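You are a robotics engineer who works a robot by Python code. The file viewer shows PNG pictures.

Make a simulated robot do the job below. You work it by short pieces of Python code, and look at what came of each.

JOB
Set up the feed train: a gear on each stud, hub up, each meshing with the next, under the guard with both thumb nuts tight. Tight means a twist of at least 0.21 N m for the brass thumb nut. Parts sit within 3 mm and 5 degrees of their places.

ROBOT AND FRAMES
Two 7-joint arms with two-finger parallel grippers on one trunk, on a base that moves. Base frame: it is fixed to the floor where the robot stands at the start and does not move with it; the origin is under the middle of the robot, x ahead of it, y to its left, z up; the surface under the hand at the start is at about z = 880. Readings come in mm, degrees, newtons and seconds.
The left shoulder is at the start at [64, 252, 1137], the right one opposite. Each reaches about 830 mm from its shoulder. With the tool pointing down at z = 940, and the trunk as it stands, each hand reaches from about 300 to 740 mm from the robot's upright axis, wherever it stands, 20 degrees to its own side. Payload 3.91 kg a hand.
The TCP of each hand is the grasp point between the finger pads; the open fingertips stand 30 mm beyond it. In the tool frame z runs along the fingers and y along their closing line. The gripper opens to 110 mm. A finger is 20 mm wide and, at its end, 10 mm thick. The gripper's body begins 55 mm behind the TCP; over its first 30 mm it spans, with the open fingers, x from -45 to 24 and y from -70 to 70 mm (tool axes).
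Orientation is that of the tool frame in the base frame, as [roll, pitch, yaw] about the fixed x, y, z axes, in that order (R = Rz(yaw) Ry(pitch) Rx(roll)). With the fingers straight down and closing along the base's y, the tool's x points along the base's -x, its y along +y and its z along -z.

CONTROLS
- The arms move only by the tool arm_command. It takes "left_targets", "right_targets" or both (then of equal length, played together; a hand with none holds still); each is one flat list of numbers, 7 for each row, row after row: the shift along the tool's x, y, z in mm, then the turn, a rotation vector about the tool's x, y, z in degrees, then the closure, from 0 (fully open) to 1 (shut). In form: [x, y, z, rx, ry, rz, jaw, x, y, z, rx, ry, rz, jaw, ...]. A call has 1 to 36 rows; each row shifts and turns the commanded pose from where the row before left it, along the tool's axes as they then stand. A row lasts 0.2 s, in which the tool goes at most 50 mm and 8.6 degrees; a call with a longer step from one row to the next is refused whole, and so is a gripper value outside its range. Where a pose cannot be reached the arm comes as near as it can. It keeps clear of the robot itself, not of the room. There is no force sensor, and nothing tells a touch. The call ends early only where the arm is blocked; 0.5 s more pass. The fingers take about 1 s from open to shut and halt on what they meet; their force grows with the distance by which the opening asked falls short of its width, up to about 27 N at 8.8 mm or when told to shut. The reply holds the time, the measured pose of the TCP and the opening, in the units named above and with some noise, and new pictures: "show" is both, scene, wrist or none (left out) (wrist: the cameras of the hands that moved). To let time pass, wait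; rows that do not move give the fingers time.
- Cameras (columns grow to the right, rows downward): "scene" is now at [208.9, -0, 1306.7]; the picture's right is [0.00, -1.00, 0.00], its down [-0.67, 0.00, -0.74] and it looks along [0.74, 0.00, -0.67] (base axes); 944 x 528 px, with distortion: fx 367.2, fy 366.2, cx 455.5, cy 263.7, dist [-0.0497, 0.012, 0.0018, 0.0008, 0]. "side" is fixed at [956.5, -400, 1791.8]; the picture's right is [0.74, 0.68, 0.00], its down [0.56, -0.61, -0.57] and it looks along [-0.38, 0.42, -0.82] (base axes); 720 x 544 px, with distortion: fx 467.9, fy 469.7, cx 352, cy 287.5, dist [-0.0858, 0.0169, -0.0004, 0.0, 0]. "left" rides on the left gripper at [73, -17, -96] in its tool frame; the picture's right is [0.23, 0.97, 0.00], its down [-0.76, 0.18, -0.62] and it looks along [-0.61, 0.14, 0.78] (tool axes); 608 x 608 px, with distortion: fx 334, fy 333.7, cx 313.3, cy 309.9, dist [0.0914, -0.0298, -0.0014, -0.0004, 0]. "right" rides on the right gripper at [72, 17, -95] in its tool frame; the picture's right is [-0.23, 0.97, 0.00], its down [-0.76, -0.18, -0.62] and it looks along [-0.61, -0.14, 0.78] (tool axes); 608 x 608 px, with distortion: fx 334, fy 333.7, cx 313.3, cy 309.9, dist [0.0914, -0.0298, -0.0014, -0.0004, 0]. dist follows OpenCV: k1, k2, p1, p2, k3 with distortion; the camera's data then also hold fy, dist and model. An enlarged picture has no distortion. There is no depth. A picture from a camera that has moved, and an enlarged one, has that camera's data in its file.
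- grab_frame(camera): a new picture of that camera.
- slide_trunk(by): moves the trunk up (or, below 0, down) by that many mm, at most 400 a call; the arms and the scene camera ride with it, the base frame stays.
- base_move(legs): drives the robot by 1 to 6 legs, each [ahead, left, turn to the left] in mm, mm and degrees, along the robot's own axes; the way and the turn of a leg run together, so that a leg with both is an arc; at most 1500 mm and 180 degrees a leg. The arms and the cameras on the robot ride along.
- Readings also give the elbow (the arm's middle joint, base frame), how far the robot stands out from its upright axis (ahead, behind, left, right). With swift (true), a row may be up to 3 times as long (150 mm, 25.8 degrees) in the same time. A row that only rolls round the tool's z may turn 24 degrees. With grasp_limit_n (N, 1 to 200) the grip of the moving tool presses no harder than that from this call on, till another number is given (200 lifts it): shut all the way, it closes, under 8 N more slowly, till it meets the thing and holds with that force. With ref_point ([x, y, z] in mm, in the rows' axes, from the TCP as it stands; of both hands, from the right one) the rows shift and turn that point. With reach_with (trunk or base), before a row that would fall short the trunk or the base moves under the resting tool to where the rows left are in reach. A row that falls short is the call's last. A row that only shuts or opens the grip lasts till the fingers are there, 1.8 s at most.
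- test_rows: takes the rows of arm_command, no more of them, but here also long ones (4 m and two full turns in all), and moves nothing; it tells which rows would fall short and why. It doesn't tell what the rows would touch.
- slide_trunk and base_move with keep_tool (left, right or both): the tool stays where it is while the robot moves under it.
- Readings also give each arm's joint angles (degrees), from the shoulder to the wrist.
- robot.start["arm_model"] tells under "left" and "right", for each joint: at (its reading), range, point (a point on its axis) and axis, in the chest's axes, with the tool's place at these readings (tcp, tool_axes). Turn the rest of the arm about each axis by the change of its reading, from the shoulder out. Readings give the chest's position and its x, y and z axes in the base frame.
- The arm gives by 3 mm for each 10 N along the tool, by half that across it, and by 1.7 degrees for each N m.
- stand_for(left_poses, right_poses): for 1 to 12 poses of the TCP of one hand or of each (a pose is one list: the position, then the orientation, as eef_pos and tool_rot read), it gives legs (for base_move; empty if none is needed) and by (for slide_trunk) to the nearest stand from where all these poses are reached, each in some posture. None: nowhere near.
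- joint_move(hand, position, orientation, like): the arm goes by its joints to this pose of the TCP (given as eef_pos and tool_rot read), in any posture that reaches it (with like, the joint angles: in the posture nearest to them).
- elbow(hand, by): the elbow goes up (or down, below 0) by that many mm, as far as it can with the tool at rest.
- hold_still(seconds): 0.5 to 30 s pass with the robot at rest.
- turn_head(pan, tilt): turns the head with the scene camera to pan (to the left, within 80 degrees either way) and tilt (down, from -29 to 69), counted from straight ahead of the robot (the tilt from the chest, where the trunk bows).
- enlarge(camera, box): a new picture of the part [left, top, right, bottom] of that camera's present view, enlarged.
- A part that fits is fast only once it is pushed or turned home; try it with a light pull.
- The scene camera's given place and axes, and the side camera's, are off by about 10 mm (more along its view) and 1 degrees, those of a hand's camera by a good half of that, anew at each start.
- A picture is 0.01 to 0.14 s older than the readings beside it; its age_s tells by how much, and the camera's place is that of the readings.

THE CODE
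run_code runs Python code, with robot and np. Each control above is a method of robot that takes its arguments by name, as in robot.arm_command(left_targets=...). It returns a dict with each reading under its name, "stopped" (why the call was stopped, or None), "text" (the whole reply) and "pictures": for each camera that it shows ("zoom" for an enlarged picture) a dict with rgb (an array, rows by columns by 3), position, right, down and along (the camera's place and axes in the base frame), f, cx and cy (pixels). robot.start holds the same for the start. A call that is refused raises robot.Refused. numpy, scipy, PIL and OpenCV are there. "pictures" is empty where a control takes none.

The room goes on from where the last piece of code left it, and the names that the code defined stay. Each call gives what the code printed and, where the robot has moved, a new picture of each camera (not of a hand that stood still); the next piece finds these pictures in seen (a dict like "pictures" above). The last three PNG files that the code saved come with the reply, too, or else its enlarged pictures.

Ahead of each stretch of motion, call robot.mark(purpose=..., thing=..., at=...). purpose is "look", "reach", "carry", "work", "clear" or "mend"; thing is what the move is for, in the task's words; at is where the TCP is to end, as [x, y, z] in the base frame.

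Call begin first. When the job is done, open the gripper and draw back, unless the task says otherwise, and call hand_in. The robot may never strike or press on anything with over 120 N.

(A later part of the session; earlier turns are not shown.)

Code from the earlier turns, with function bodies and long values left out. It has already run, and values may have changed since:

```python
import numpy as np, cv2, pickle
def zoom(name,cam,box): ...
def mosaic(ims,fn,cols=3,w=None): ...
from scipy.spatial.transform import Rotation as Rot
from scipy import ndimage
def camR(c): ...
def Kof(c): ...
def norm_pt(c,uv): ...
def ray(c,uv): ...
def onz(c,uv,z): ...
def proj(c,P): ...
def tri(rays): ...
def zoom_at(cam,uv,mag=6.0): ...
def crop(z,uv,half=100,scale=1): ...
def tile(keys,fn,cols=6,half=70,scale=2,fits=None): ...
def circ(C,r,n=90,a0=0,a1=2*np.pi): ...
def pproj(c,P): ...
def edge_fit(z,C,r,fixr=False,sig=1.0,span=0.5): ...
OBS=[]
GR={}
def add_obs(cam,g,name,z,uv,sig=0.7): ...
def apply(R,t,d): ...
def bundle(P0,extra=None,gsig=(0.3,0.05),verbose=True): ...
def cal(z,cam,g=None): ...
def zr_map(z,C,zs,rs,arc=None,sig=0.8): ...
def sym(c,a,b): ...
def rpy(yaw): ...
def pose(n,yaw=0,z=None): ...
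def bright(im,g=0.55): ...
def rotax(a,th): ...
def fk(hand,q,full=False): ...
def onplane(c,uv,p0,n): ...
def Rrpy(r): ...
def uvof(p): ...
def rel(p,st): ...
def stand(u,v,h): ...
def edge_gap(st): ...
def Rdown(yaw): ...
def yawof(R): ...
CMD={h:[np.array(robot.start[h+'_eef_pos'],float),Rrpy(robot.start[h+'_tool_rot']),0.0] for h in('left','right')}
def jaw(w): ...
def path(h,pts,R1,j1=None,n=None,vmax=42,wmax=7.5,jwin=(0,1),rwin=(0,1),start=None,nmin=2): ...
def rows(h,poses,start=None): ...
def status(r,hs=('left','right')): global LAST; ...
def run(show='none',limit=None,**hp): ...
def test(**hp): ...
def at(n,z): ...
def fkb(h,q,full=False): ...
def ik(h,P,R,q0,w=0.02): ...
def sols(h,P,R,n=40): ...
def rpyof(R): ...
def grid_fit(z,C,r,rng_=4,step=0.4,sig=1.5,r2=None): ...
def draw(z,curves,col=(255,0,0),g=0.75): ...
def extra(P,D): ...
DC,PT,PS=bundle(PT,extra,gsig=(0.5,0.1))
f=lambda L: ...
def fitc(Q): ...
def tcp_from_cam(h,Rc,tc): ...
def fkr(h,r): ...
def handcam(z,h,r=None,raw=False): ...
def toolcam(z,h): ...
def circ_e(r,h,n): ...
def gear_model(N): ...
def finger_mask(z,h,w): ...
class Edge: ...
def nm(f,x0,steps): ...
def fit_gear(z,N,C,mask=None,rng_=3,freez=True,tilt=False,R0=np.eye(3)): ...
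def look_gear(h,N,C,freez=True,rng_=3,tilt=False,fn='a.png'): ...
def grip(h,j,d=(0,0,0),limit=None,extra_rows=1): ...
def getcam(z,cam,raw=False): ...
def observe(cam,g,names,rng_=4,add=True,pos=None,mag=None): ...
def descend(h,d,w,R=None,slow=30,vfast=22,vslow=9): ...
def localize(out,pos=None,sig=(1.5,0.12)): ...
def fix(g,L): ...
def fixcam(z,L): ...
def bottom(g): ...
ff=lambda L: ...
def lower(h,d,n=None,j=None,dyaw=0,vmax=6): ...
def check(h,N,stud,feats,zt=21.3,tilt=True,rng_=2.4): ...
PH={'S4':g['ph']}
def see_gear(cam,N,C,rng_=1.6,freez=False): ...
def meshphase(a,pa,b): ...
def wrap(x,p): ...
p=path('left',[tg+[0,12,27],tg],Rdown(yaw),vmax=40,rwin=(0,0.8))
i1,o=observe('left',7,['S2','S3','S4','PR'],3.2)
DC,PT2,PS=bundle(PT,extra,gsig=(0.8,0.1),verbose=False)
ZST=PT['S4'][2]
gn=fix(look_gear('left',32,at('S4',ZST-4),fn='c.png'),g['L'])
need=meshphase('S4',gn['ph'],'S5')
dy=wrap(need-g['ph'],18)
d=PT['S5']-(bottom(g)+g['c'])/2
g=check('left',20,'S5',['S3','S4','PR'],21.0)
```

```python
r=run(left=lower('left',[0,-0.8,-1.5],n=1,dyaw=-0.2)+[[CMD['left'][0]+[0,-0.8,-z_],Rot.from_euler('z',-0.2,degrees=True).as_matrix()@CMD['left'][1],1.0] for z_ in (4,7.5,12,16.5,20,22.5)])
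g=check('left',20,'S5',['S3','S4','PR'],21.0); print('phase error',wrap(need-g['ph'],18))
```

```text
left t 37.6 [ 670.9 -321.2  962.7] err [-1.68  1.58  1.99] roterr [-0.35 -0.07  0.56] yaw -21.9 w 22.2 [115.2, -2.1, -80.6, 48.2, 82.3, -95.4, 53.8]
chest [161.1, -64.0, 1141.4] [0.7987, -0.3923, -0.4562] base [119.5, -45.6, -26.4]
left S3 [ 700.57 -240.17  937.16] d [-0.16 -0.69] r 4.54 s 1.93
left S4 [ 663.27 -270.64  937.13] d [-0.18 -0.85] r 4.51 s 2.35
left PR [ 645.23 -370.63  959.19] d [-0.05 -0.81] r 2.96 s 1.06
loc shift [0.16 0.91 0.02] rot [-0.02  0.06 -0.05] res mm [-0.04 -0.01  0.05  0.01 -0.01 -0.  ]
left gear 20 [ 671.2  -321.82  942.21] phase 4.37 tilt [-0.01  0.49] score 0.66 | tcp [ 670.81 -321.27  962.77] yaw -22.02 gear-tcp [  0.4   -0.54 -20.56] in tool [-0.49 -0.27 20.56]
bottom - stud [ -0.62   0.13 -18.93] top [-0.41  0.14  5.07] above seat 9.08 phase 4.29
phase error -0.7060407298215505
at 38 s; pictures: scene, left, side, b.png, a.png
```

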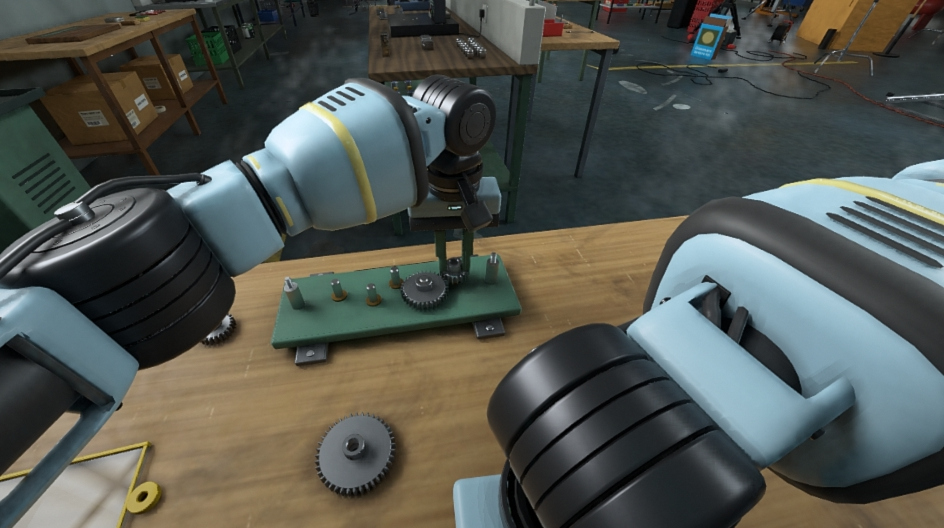

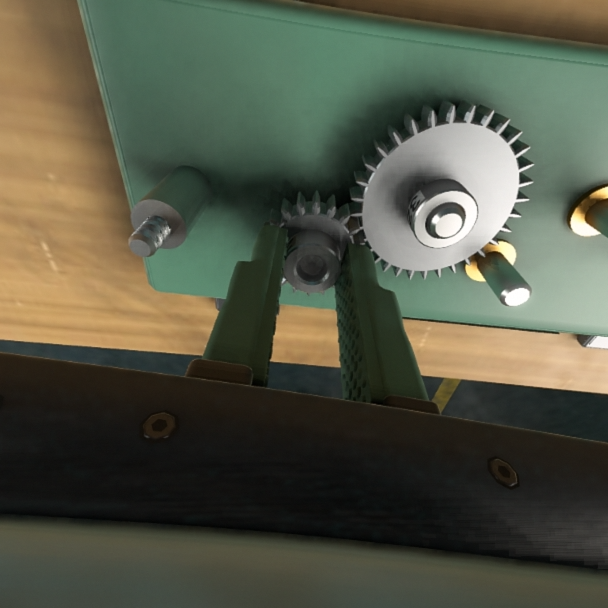

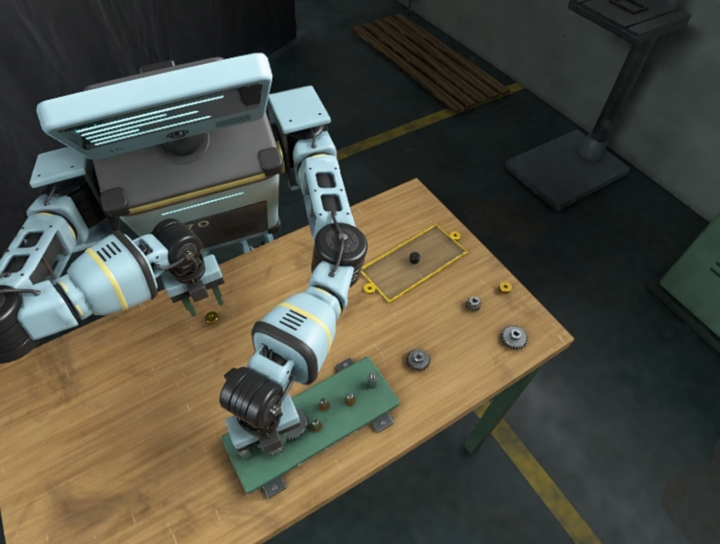

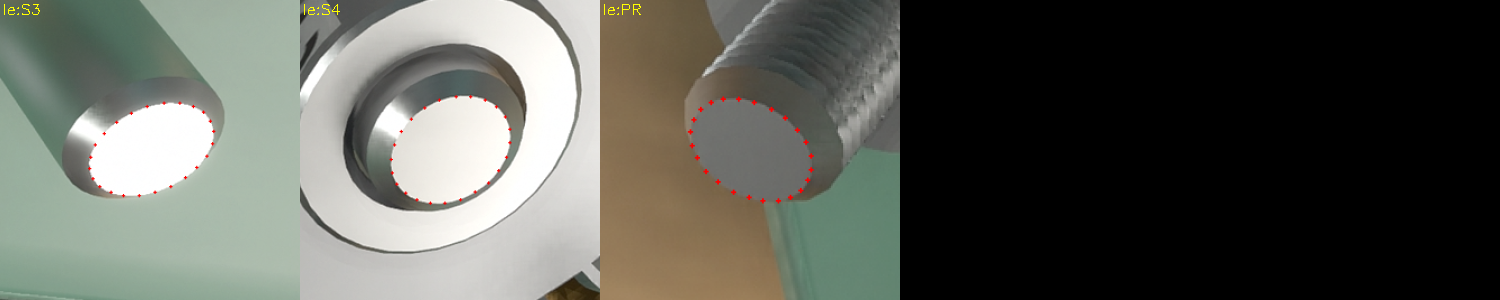

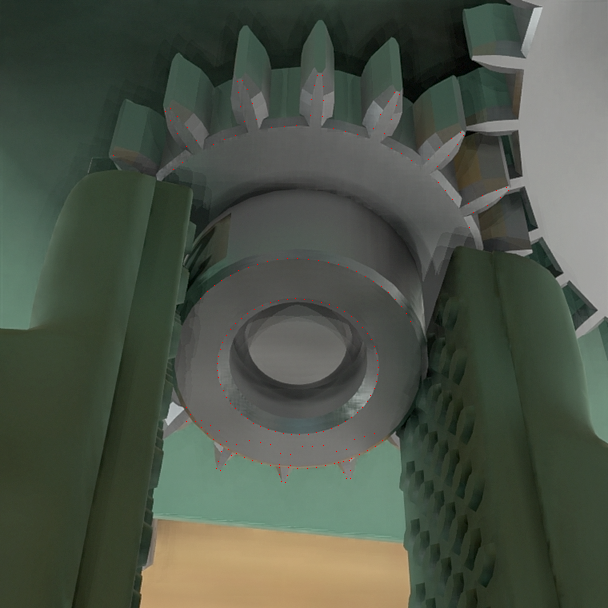

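```python
r=run(left=lower('left',[0.3,0,-10.0],vmax=4))
g=check('left',20,'S5',['S3','S4','PR'],21.0); print('phase error',wrap(need-g['ph'],18))
```

```text
left t 38.5 [ 670.7 -320.7  955. ] err [-2.18  2.08  4.29] roterr [-0.19  0.08  0.26] yaw -22.2 w 22.2 [115.4, -2.1, -82.7, 47.9, 83.8, -94.1, 53.7]
chest [159.7, -64.6, 1140.9] [0.7985, -0.3922, -0.4567] base [119.5, -45.6, -26.4]
left S3 [ 701.26 -239.83  937.16] d [ 0.54 -0.35] r 4.54 s 1.96
left S4 [ 663.8  -270.25  937.13] d [ 0.36 -0.47] r 4.53 s 2.36
left PR [ 645.46 -370.47  959.19] d [ 0.18 -0.64] r 2.96 s 1.14
loc shift [-0.1   0.59 -0.18] rot [-0.03  0.02  0.07] res mm [-0.02 -0.01  0.02 -0.   -0.    0.02]
left gear 20 [ 671.55 -321.56  934.23] phase 4.45 tilt [0.17 0.1 ] score 0.67 | tcp [ 671.05 -321.05  955.19] yaw -22.20 gear-tcp [  0.5   -0.51 -20.95] in tool [-0.65 -0.23 20.96]
bottom - stud [ -0.37   0.22 -27.13] top [-0.33  0.15 -3.13] above seat 0.89 phase 4.49
phase error -0.9068054820366243
at 39 s; pictures: scene, left, side, b.png, a.png
```

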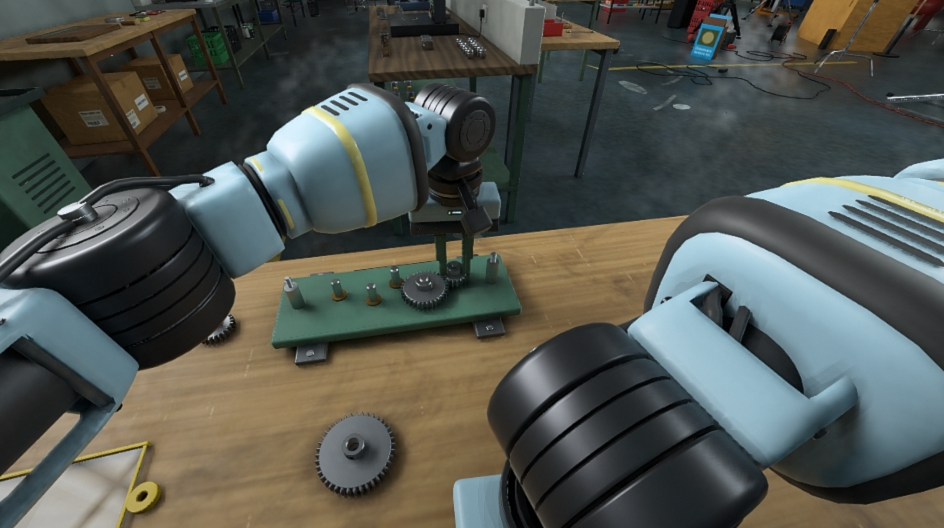

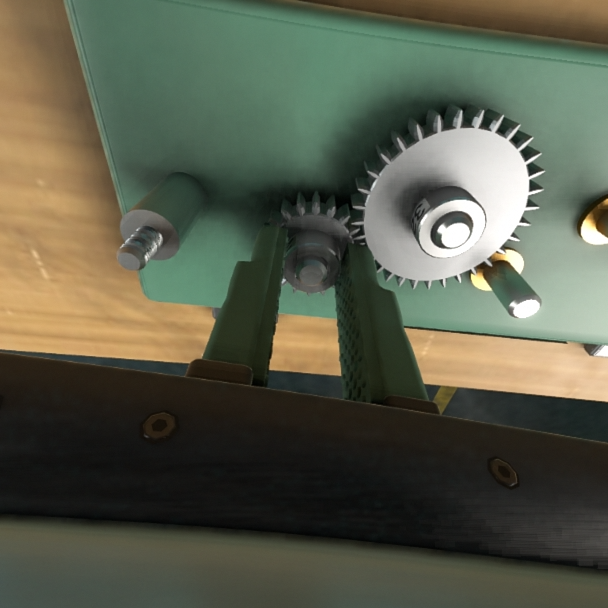

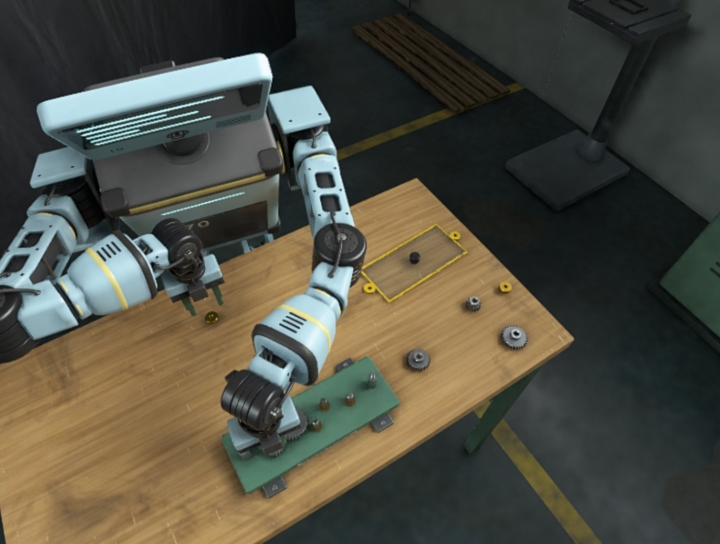

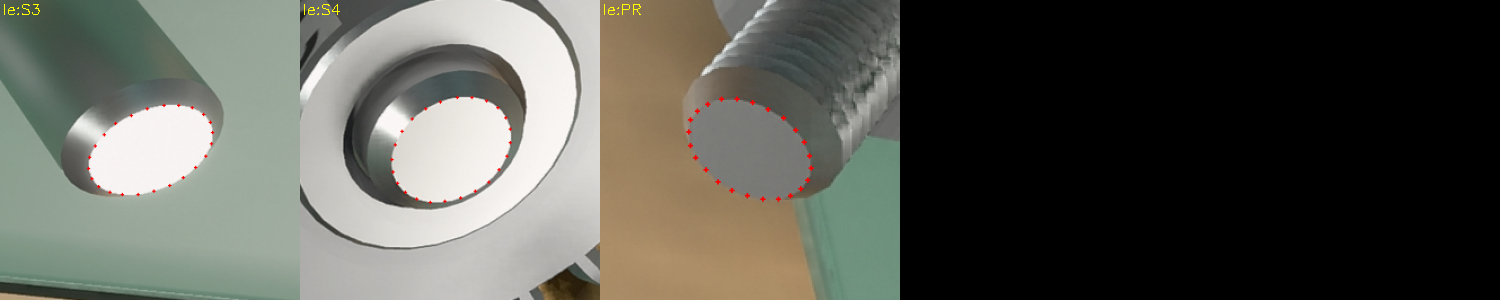

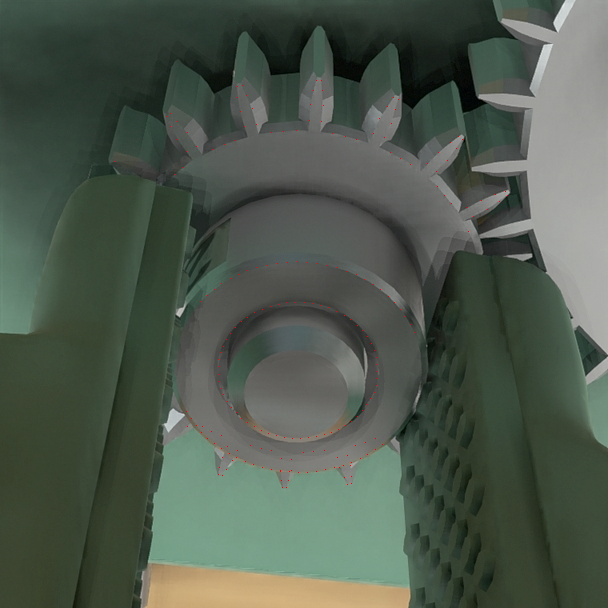

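```python
def release_to(h,dest,zh,yaw,w,wrel=33,up=1.5,zt=1012,vmax=42):
    P,R,_=CMD[h]; s=[P+[0,0,up],R,jaw(wrel)]
    return [s,s]+path(h,[[P[0],P[1],zt+8],[dest[0],dest[1],zt-5],[dest[0],dest[1],zh]],Rdown(yaw),jaw(w),start=s,jwin=(0.2,0.8),rwin=(0.12,0.85),vmax=vmax)
p=release_to('left',PT['G16']+[1.5,-1.5,0],962,-12,44); test(left=p); print(len(p))
robot.mark(purpose='reach',thing='gear 16',at=[float(x) for x in at('G16',924)])
r=run(left=p)
g=look_gear('left',16,PT['G16'],rng_=4)
```

```text
every row is in reach
20
left t 42.9 [758.5 218.8 963.9] err [-1.01  4.85  1.9 ] roterr [-0.2   0.04 -0.  ] yaw -12.0 w 43.9 [107.4, 79.3, -75.4, 95.7, 89.0, -95.0, 30.2]
chest [159.7, -62.7, 1141.7] [0.7987, -0.3924, -0.4561] base [119.5, -45.6, -26.4]
left gear 16 [760.41 215.17 901.91] phase 10.42 tilt [0 0] score 0.55 | tcp [758.36 218.68 963.74] yaw -11.99 gear-tcp [  2.05  -3.51 -61.83] in tool [-2.71 -2.78 61.84]
at 43 s; pictures: scene, left, side, a.png
```

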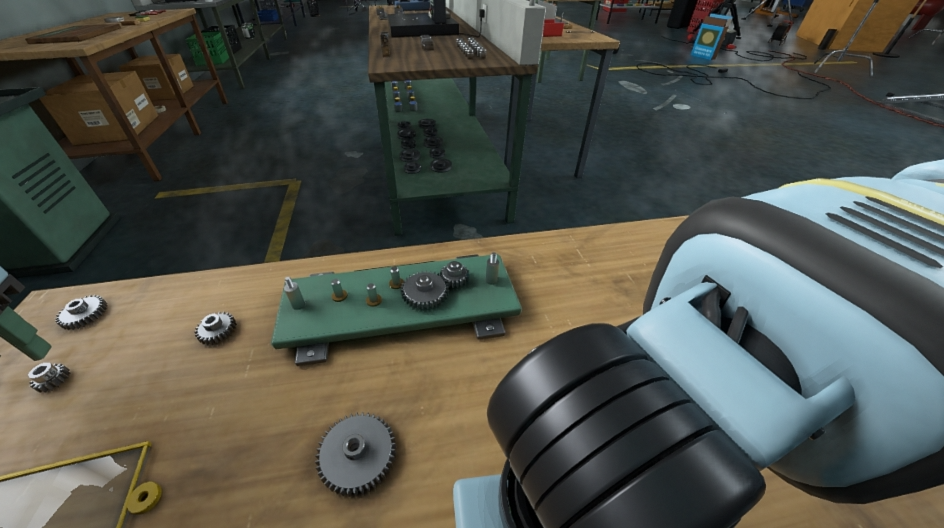

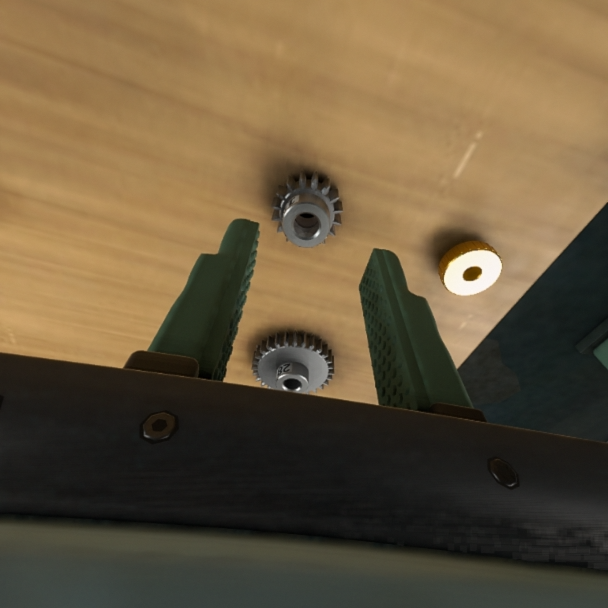

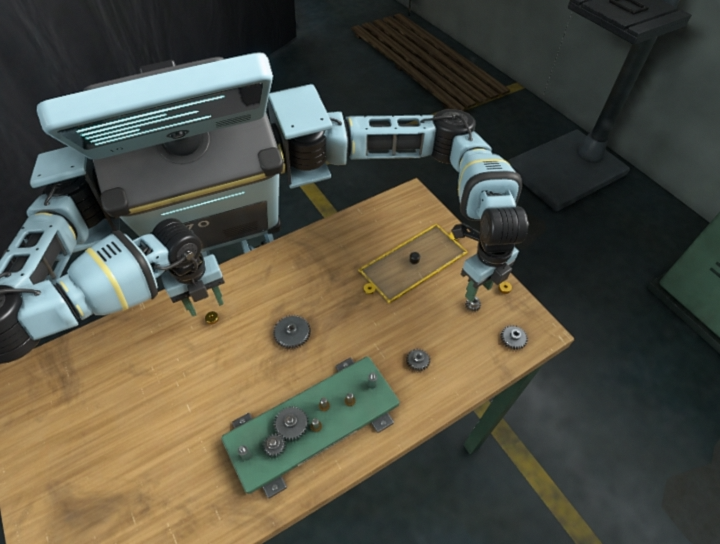

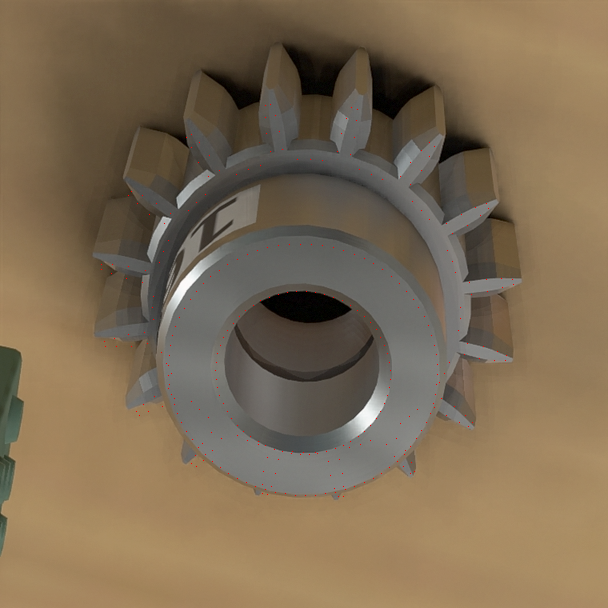

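```python
def fit_gear(z,N,C,mask=None,rng_=3,freez=True,tilt=False,R0=np.eye(3)):
    E=Edge(z,mask); M,T=gear_model(N); C=np.array(C,float); pitch=360/N
    def world(c,ph,tl=(0,0)):
        R=Rot.from_rotvec(np.radians([tl[0],tl[1],0])).as_matrix()@R0@Rot.from_euler('z',ph,degrees=True).as_matrix(); return M@R.T+c,T@R.T
    def sc(c,ph,sig,sel,tl=(0,0)):
        P,Tt=world(c,ph,tl); return E.score(P[sel],Tt[sel],sig)
    hub=np.arange(len(M))<140
    def vis(c,ph):
        P=world(c,ph)[0]; v=E.vis(P); D=z['position']-P; D=D/D[:,2:]
        for hh in (3,6,9,12): v&=hub|(np.linalg.norm((P+D*hh-c)[:,:2],axis=1)>11.8)
        return v
    v=vis(C,0); px=z['f']/((C-z['position'])@z['along']); s1=round(max(1.0,px*0.16),1); s2=round(max(0.8,px*0.09),1)
    g=np.arange(-rng_,rng_+.01,0.25); S=np.array([[sc(C+[a,b,0],0,s1,v&hub) for b in g] for a in g])
    idx=sorted(np.argwhere(S==ndimage.maximum_filter(S,3)),key=lambda q:-S[q[0],q[1]])[:4]; cand=[]
    for i,j in idx:
        C1=C+[g[i],g[j],0]; d=(C1-z['position']); d=d/abs(d[2])
        vs={p:vis(C1,p) for p in np.arange(0,pitch,pitch/20)}
        k,ph=max(((k,p) for k in (np.arange(-4,4.1,2) if freez else [0]) for p in vs),key=lambda q:sc(C1+d*q[0],q[1],s1,vs[q[1]]))
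        C2=C1+d*k; v=vis(C2,ph)
        un=lambda x,C2=C2,ph=ph,d=d:(C2+[x[0],x[1],0]+(d*x[3] if freez else 0),ph+x[2],(x[4:6] if len(x)>4 else (0,0)))
        def f(x,un=un,v=v):
            c,p,tl=un(x); return -sc(c,p,s2,v,tl)
        s=nm(f,np.zeros(4),[.1,.1,.3,.6]); cand.append((s.fun,s.x,un,f,v))
    _,x,un,f,v=min(cand,key=lambda q:q[0])
    s=nm(f,np.r_[x,0,0],[.05,.05,.15,.3,.4,.4]) if tilt else nm(f,x,[.05,.05,.15,.3])
    c,p,tl=un(s.x); im=bright(z['rgb'],0.75).copy()
    for a in E.pp(world(c,p,tl)[0][v]): im[int(round(a[1]))%im.shape[0],int(round(a[0]))%im.shape[1]]=(255,0,0)
    return c,p%pitch,np.array(tl),-s.fun,im
g=look_gear('left',16,PT['G16'],rng_=4)
i1,o=observe('left',8,['G16','NL'],4); mosaic(i1,'b.png',5)
a1=see_gear('side',32,at('S4',ZST-4)); a2=see_gear('side',20,at('S5',ZST-4)); a3=see_gear('scene',32,at('S4',ZST-4),2.4); a4=see_gear('scene',20,at('S5',ZST-4),2.4); mosaic([a1[2],a2[2],a3[2],a4[2]],'c.png',4)
```

```text
left gear 16 [758.15 215.17 906.06] phase 8.88 tilt [0 0] score 0.86 | tcp [758.36 218.68 963.74] yaw -11.99 gear-tcp [ -0.21  -3.51 -57.67] in tool [-0.5  -3.27 57.69]
left G16 [759.43 215.08 903.24] d [ 1.42 -0.37] r 7.20 s 1.11
left NL [790.3  306.46 894.03] d [2.06 0.84] r 5.01 s 2.75
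side 32 [ 663.38 -269.88  933.13] d [-0.07 -0.09  0.  ] phase 6.66 score 0.85
side 20 [ 671.64 -321.04  933.13] d [-0.08  0.12  0.  ] phase 4.40 score 0.88
scene 32 [ 663.18 -269.9   933.13] d [-0.27 -0.11  0.  ] phase 6.64 score 0.92
scene 20 [ 671.37 -321.06  933.13] d [-0.34  0.11  0.  ] phase 4.49 score 0.93
at 43 s; pictures: a.png, b.png, c.png
```

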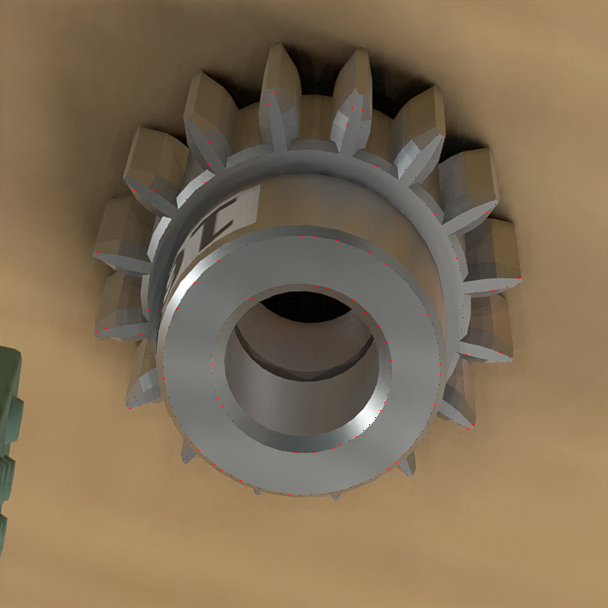

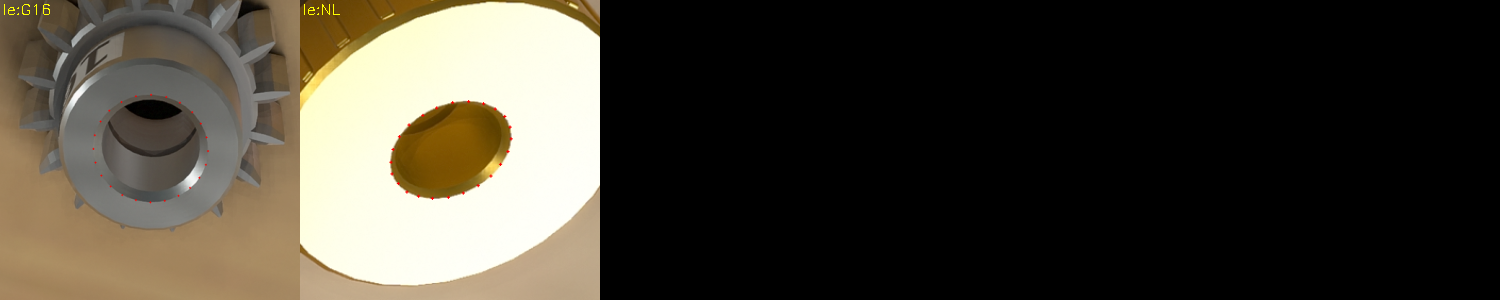

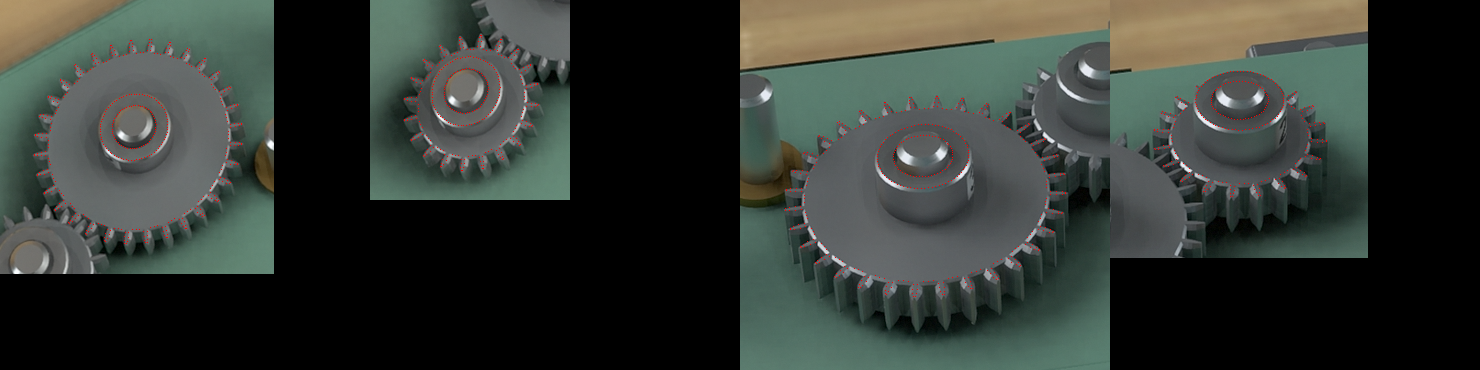

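```python
PH['S4']=6.65
d=g['c']-g['tcp']+[0.3,0,20.2]
r=run(left=descend('left',d,38,vfast=14))
g=look_gear('left',16,g['c'],rng_=3)
```

```text
left t 44.3 [756.6 214.  923.7] err [-3.    3.56 -0.83] roterr [-0.22 -0.06 -0.  ] yaw -12.0 w 37.9 [103.1, 79.0, -76.9, 96.1, 87.5, -89.4, 30.9]
chest [159.7, -62.8, 1141.7] [0.7987, -0.3924, -0.4561] base [119.5, -45.6, -26.4]
left gear 16 [757.34 215.06 904.31] phase 8.87 tilt [0 0] score 0.81 | tcp [756.83 213.99 923.93] yaw -11.97 gear-tcp [  0.52   1.07 -19.62] in tool [-0.24  1.22 19.62]
at 44 s; pictures: scene, left, side, a.png
```

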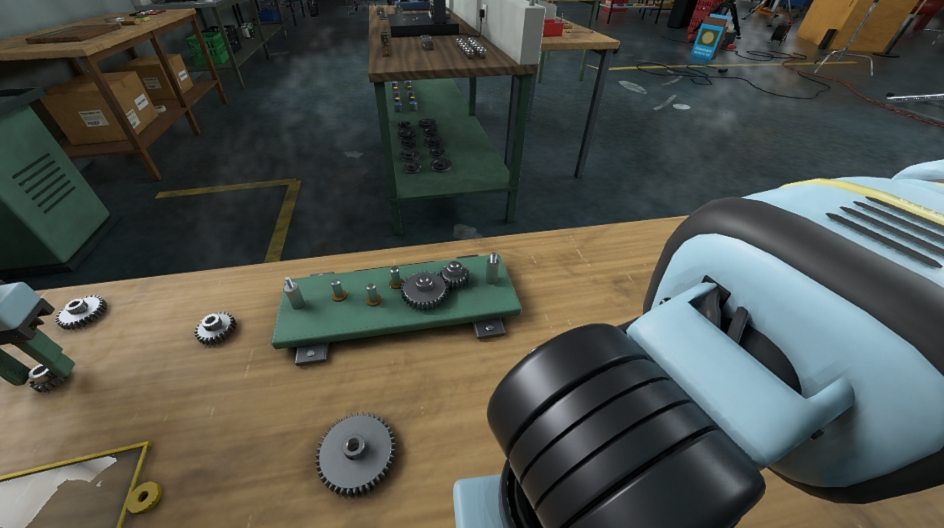

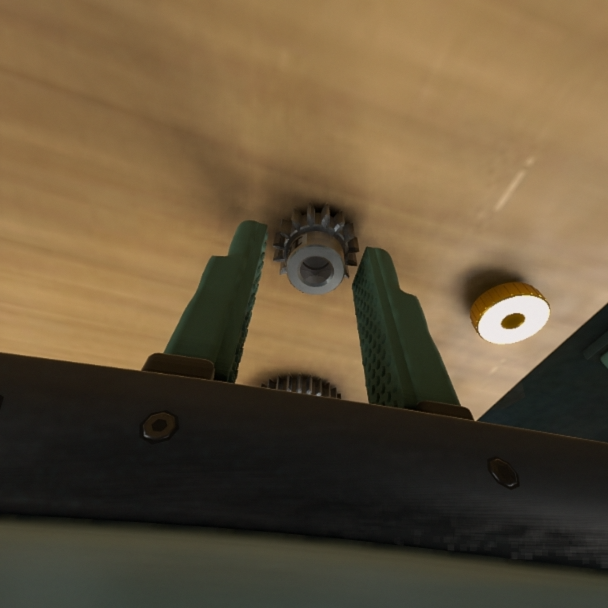

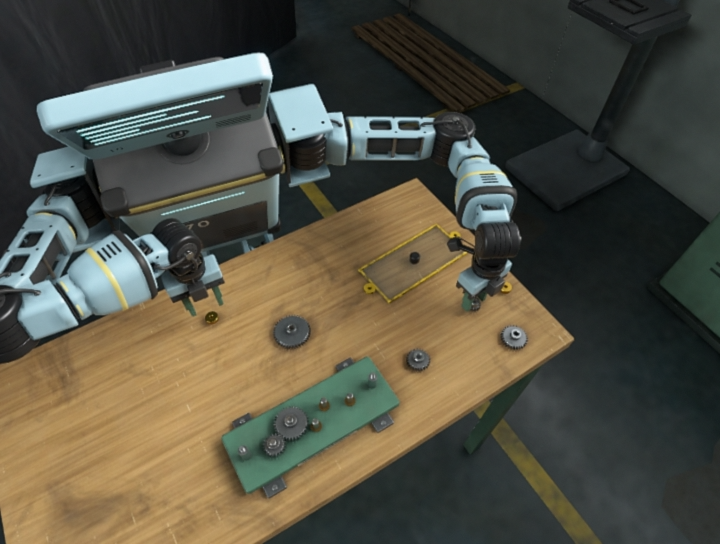

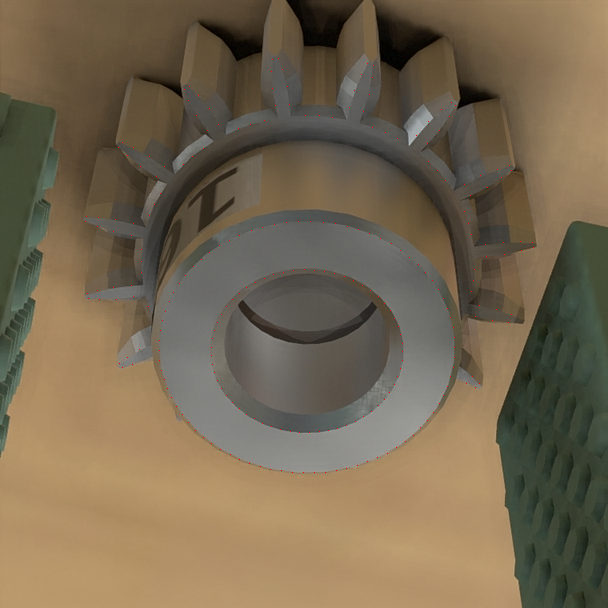

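```python
def pick_and_hover(g,N,stud,nb,y0,corr=(1.5,-2.5,-0.5),h='left'):
    e=g['c']-g['tcp']; r=grip(h,1.0,(e[0]*0.7,e[1]*0.7,0),extra_rows=1)
    assert 18<r[h+'_width']<26
    need=meshphase(nb,PH[nb],stud); off=g['ph']-yawof(g['R']); yaw=y0+wrap(need-off-y0,360/N)
    tg=at(stud,ZST+11+24-e[2])+corr; P=CMD[h][0]
    p=path(h,[[P[0],P[1],1022],[tg[0],tg[1],1022],tg],Rdown(yaw),vmax=42,rwin=(0.12,0.85)); print('yaw',yaw,len(p))
    robot.mark(purpose='carry',thing='gear %d'%N,at=[float(x) for x in at(stud,ZST+17)])
    return run(**{h:p})
r=pick_and_hover(g,16,'S3','S4',-18)
g=check('left',16,'S3',['S1','S2','S4','S5'],20.0,rng_=3.6)
```

```text
left t 45.5 [757.2 214.4 924.9] err [-2.76  3.21  0.37] roterr [-0.2   0.04 -0.  ] yaw -12.0 w 21.7 [103.1, 79.0, -76.8, 95.9, 87.6, -89.5, 30.7]
chest [159.7, -62.8, 1141.7] [0.7988, -0.3924, -0.4561] base [119.5, -45.6, -26.4]
yaw -18.06173556897435 17
left t 49.4 [ 700.2 -238.9  991.7] err [-2.03  3.08  0.45] roterr [ 0.1  -0.03  0.46] yaw -17.6 w 21.7 [117.0, 13.4, -79.7, 65.2, 85.3, -99.1, 59.9]
chest [161.4, -64.8, 1140.7] [0.798, -0.392, -0.4578] base [119.5, -45.6, -26.4]
left S1 [ 712.42 -157.02  937.14] d [-0.81  0.13] r 4.54 s 2.23
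left S2 [ 681.82 -199.39  937.17] d [-0.9  -0.12] r 4.51 s 1.83
left S4 [ 662.57 -269.95  937.13] d [-0.88 -0.16] r 4.48 s 1.03
left S5 [ 670.82 -321.17  937.14] d [-0.89 -0.01] r 4.47 s 1.14
loc shift [ 0.97  0.54 -0.09] rot [-0.01  0.15  0.05] res mm [-0.05 -0.01  0.05  0.    0.03 -0.01 -0.03  0.02]
left gear 16 [ 700.4  -239.11  973.25] phase 6.47 tilt [ 0.11 -0.35] score 0.80 | tcp [ 700.8  -238.89  992.09] yaw -17.60 gear-tcp [ -0.41  -0.22 -18.85] in tool [ 0.35 -0.37 18.84]
bottom - stud [ 0.74  0.6  11.99] top [ 0.6   0.56 35.99] above seat 40.03 phase 6.41
at 49 s; pictures: scene, left, side, b.png, a.png
```

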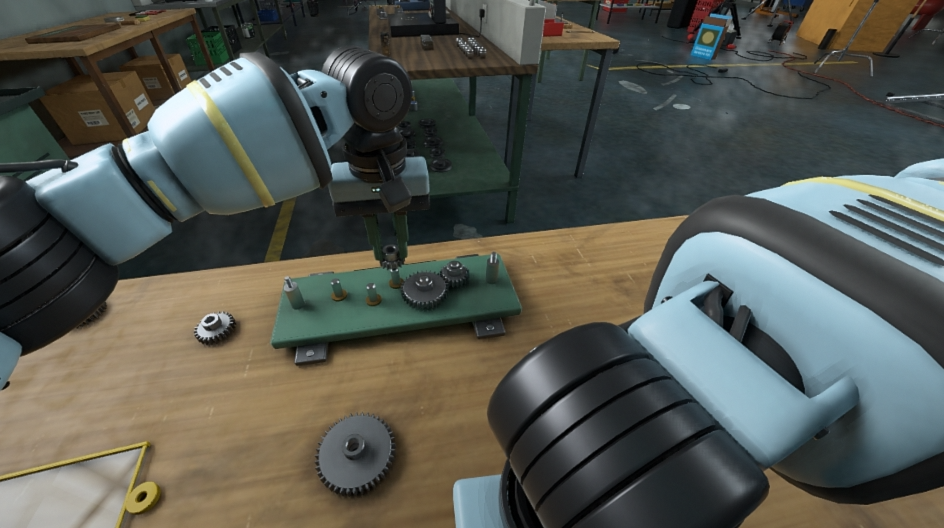

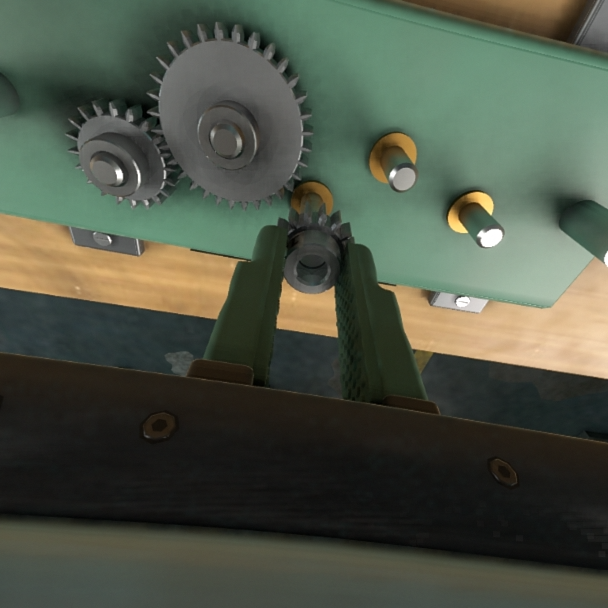

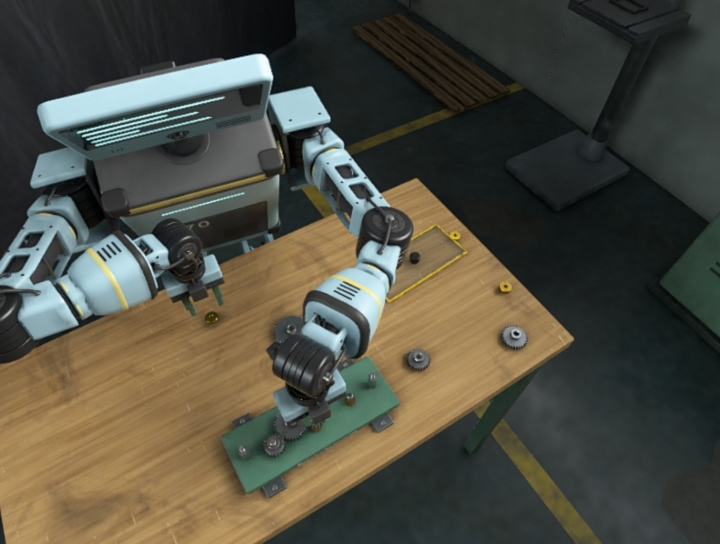

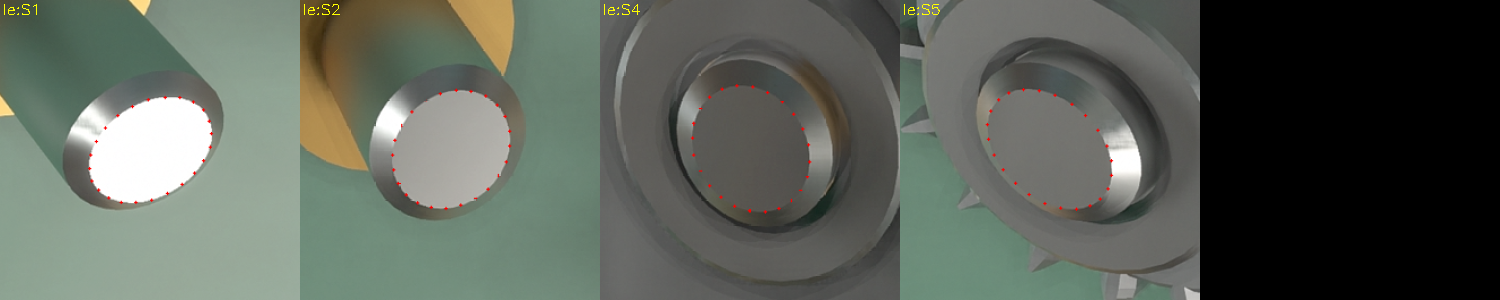

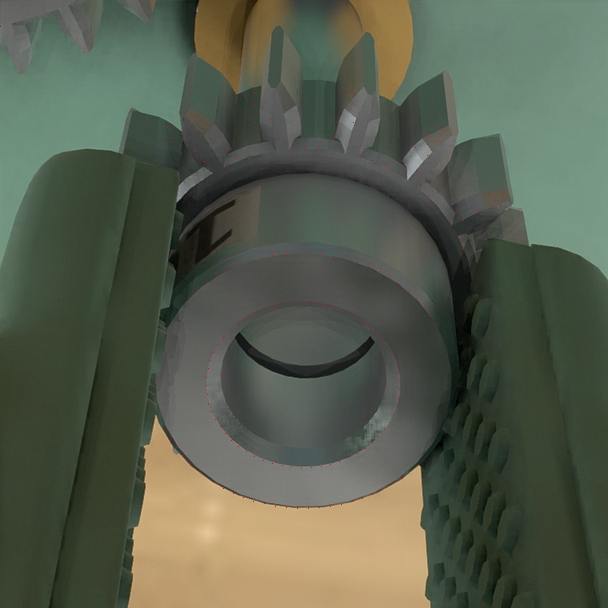

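```python
need=meshphase('S4',PH['S4'],'S3'); dy=wrap(need-g['ph'],22.5); d=PT['S3']-(bottom(g)+g['c'])/2+[-0.2,0,0]; d[2]=ZST+2-bottom(g)[2]; print(d,dy)
r=run(left=lower('left',d,dyaw=dy))
g=check('left',16,'S3',['S1','S2','S4','S5'],19.3); print('phase error',wrap(need-g['ph'],22.5))
```

```text
[ -0.87  -0.58 -10.03] -3.631948539474452
left t 50.2 [ 699.5 -239.   982.7] err [-1.86  3.56  1.48] roterr [-0.13 -0.06  0.29] yaw -21.4 w 21.7 [116.1, 13.3, -80.0, 65.2, 84.7, -98.3, 56.2]
chest [161.5, -64.8, 1140.7] [0.7979, -0.392, -0.4579] base [119.5, -45.6, -26.4]
left S1 [ 712.26 -155.62  937.14] d [-0.96  1.52] r 4.56 s 2.17
left S2 [ 681.51 -198.16  937.17] d [-1.21  1.1 ] r 4.53 s 1.84
left S4 [ 662.12 -269.12  937.13] d [-1.33  0.67] r 4.51 s 1.02
left S5 [ 670.41 -320.74  937.14] d [-1.3   0.43] r 4.51 s 1.14
loc shift [ 1.56 -0.72 -0.89] rot [0.   0.08 0.04] res mm [-0.04 -0.    0.04 -0.   -0.   -0.01 -0.01  0.02]
left gear 16 [ 699.83 -239.2   963.58] phase 21.44 tilt [ 0.04 -0.57] score 0.79 | tcp [ 700.   -238.98  982.8 ] yaw -21.37 gear-tcp [ -0.17  -0.23 -19.23] in tool [ 0.12 -0.28 19.23]
bottom - stud [ 0.88 -0.61  1.53] top [ 0.64 -0.63 25.53] above seat 29.57 phase 21.42
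phase error 3.863340956500881
at 50 s; pictures: scene, left, side, b.png, a.png
```

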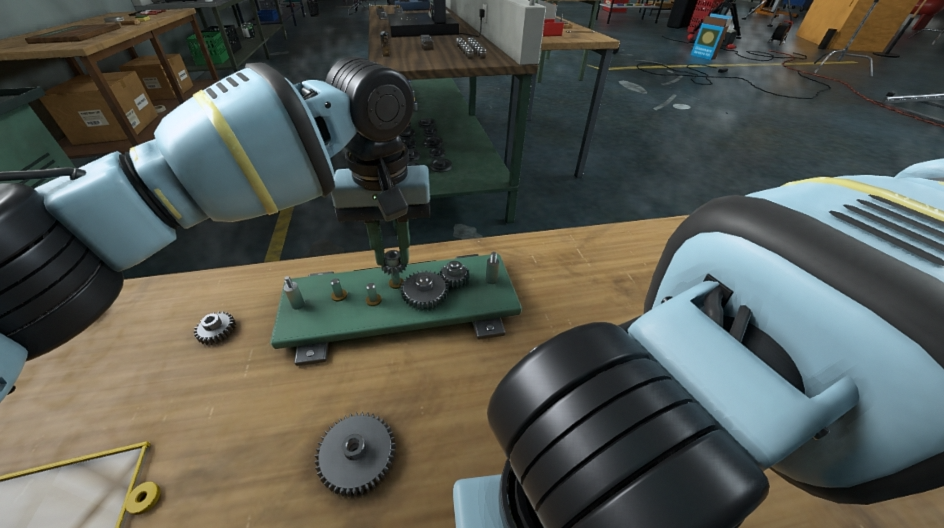

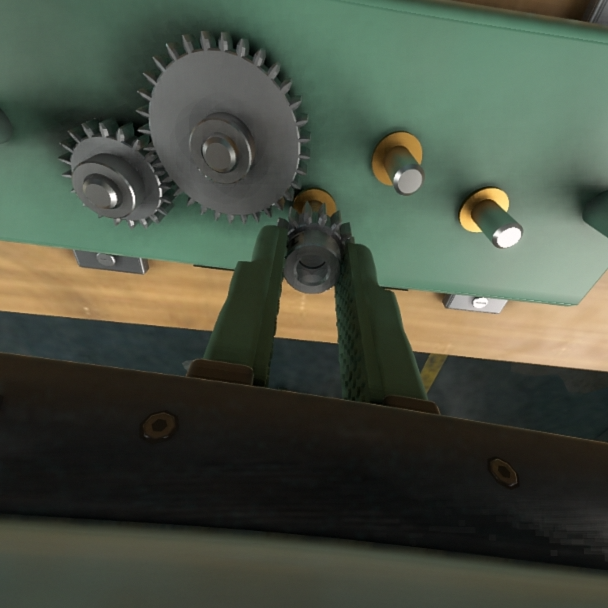

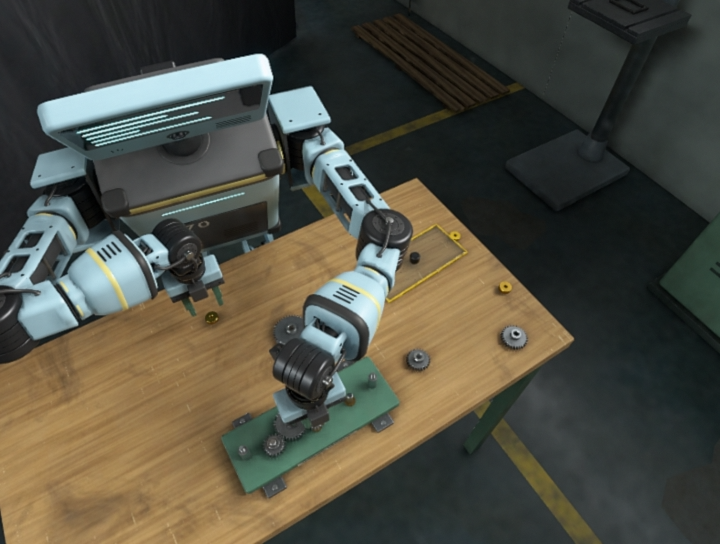

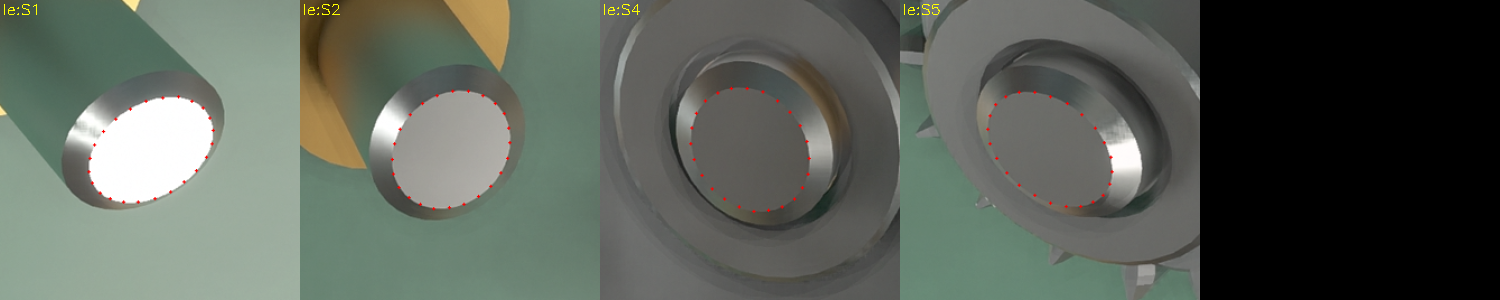

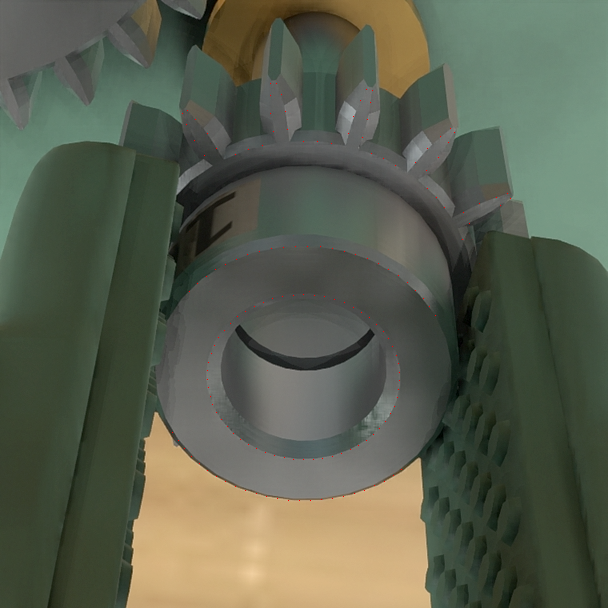

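```python
def insert(h,dxy,dyaw,depth):
    P,R,j=CMD[h]; zs=[1.0,3.5,7,11.5,16]; zs=[z_ for z_ in zs if z_<depth-4]+[depth-2.5,depth]
    return [[P+[dxy[0],dxy[1],-z_],Rot.from_euler('z',dyaw*min(1,z_/9),degrees=True).as_matrix()@R,j] for z_ in zs]
r=run(left=insert('left',(-0.6,0.4),3.5,22))
g=check('left',16,'S3',['S1','S2','S4','S5'],19.3); print('phase error',wrap(need-g['ph'],22.5))
```

```text
left t 52.1 [ 700.  -238.7  960.9] err [-0.76  3.46  1.68] roterr [-0.41  0.03  0.09] yaw -18.1 w 21.7 [113.8, 14.0, -80.2, 66.5, 83.4, -96.6, 59.9]
chest [161.3, -65.0, 1140.7] [0.7979, -0.392, -0.4579] base [119.5, -45.7, -26.4]
left S1 [ 714.   -156.52  937.14] d [0.77 0.63] r 4.56 s 2.04
left S2 [ 683.2  -199.09  937.17] d [0.48 0.18] r 4.54 s 2.16
left S4 [ 663.77 -270.02  937.13] d [ 0.32 -0.24] r 4.51 s 1.01
left S5 [ 672.01 -321.6   937.14] d [ 0.29 -0.44] r 4.49 s 1.08
loc shift [-0.05  0.21 -0.71] rot [-0.02  0.08  0.07] res mm [-0.04 -0.01  0.05 -0.    0.   -0.02 -0.01  0.03]
left gear 16 [ 700.1  -239.2   941.69] phase 2.51 tilt [ 0.29 -0.84] score 0.75 | tcp [ 700.28 -238.85  961.01] yaw -18.10 gear-tcp [ -0.18  -0.35 -19.32] in tool [ 0.11 -0.29 19.32]
bottom - stud [ -0.39   0.41 -20.2 ] top [-0.74  0.29  3.8 ] above seat 7.83 phase 2.50
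phase error 0.2771019727704349
at 52 s; pictures: scene, left, side, b.png, a.png
```

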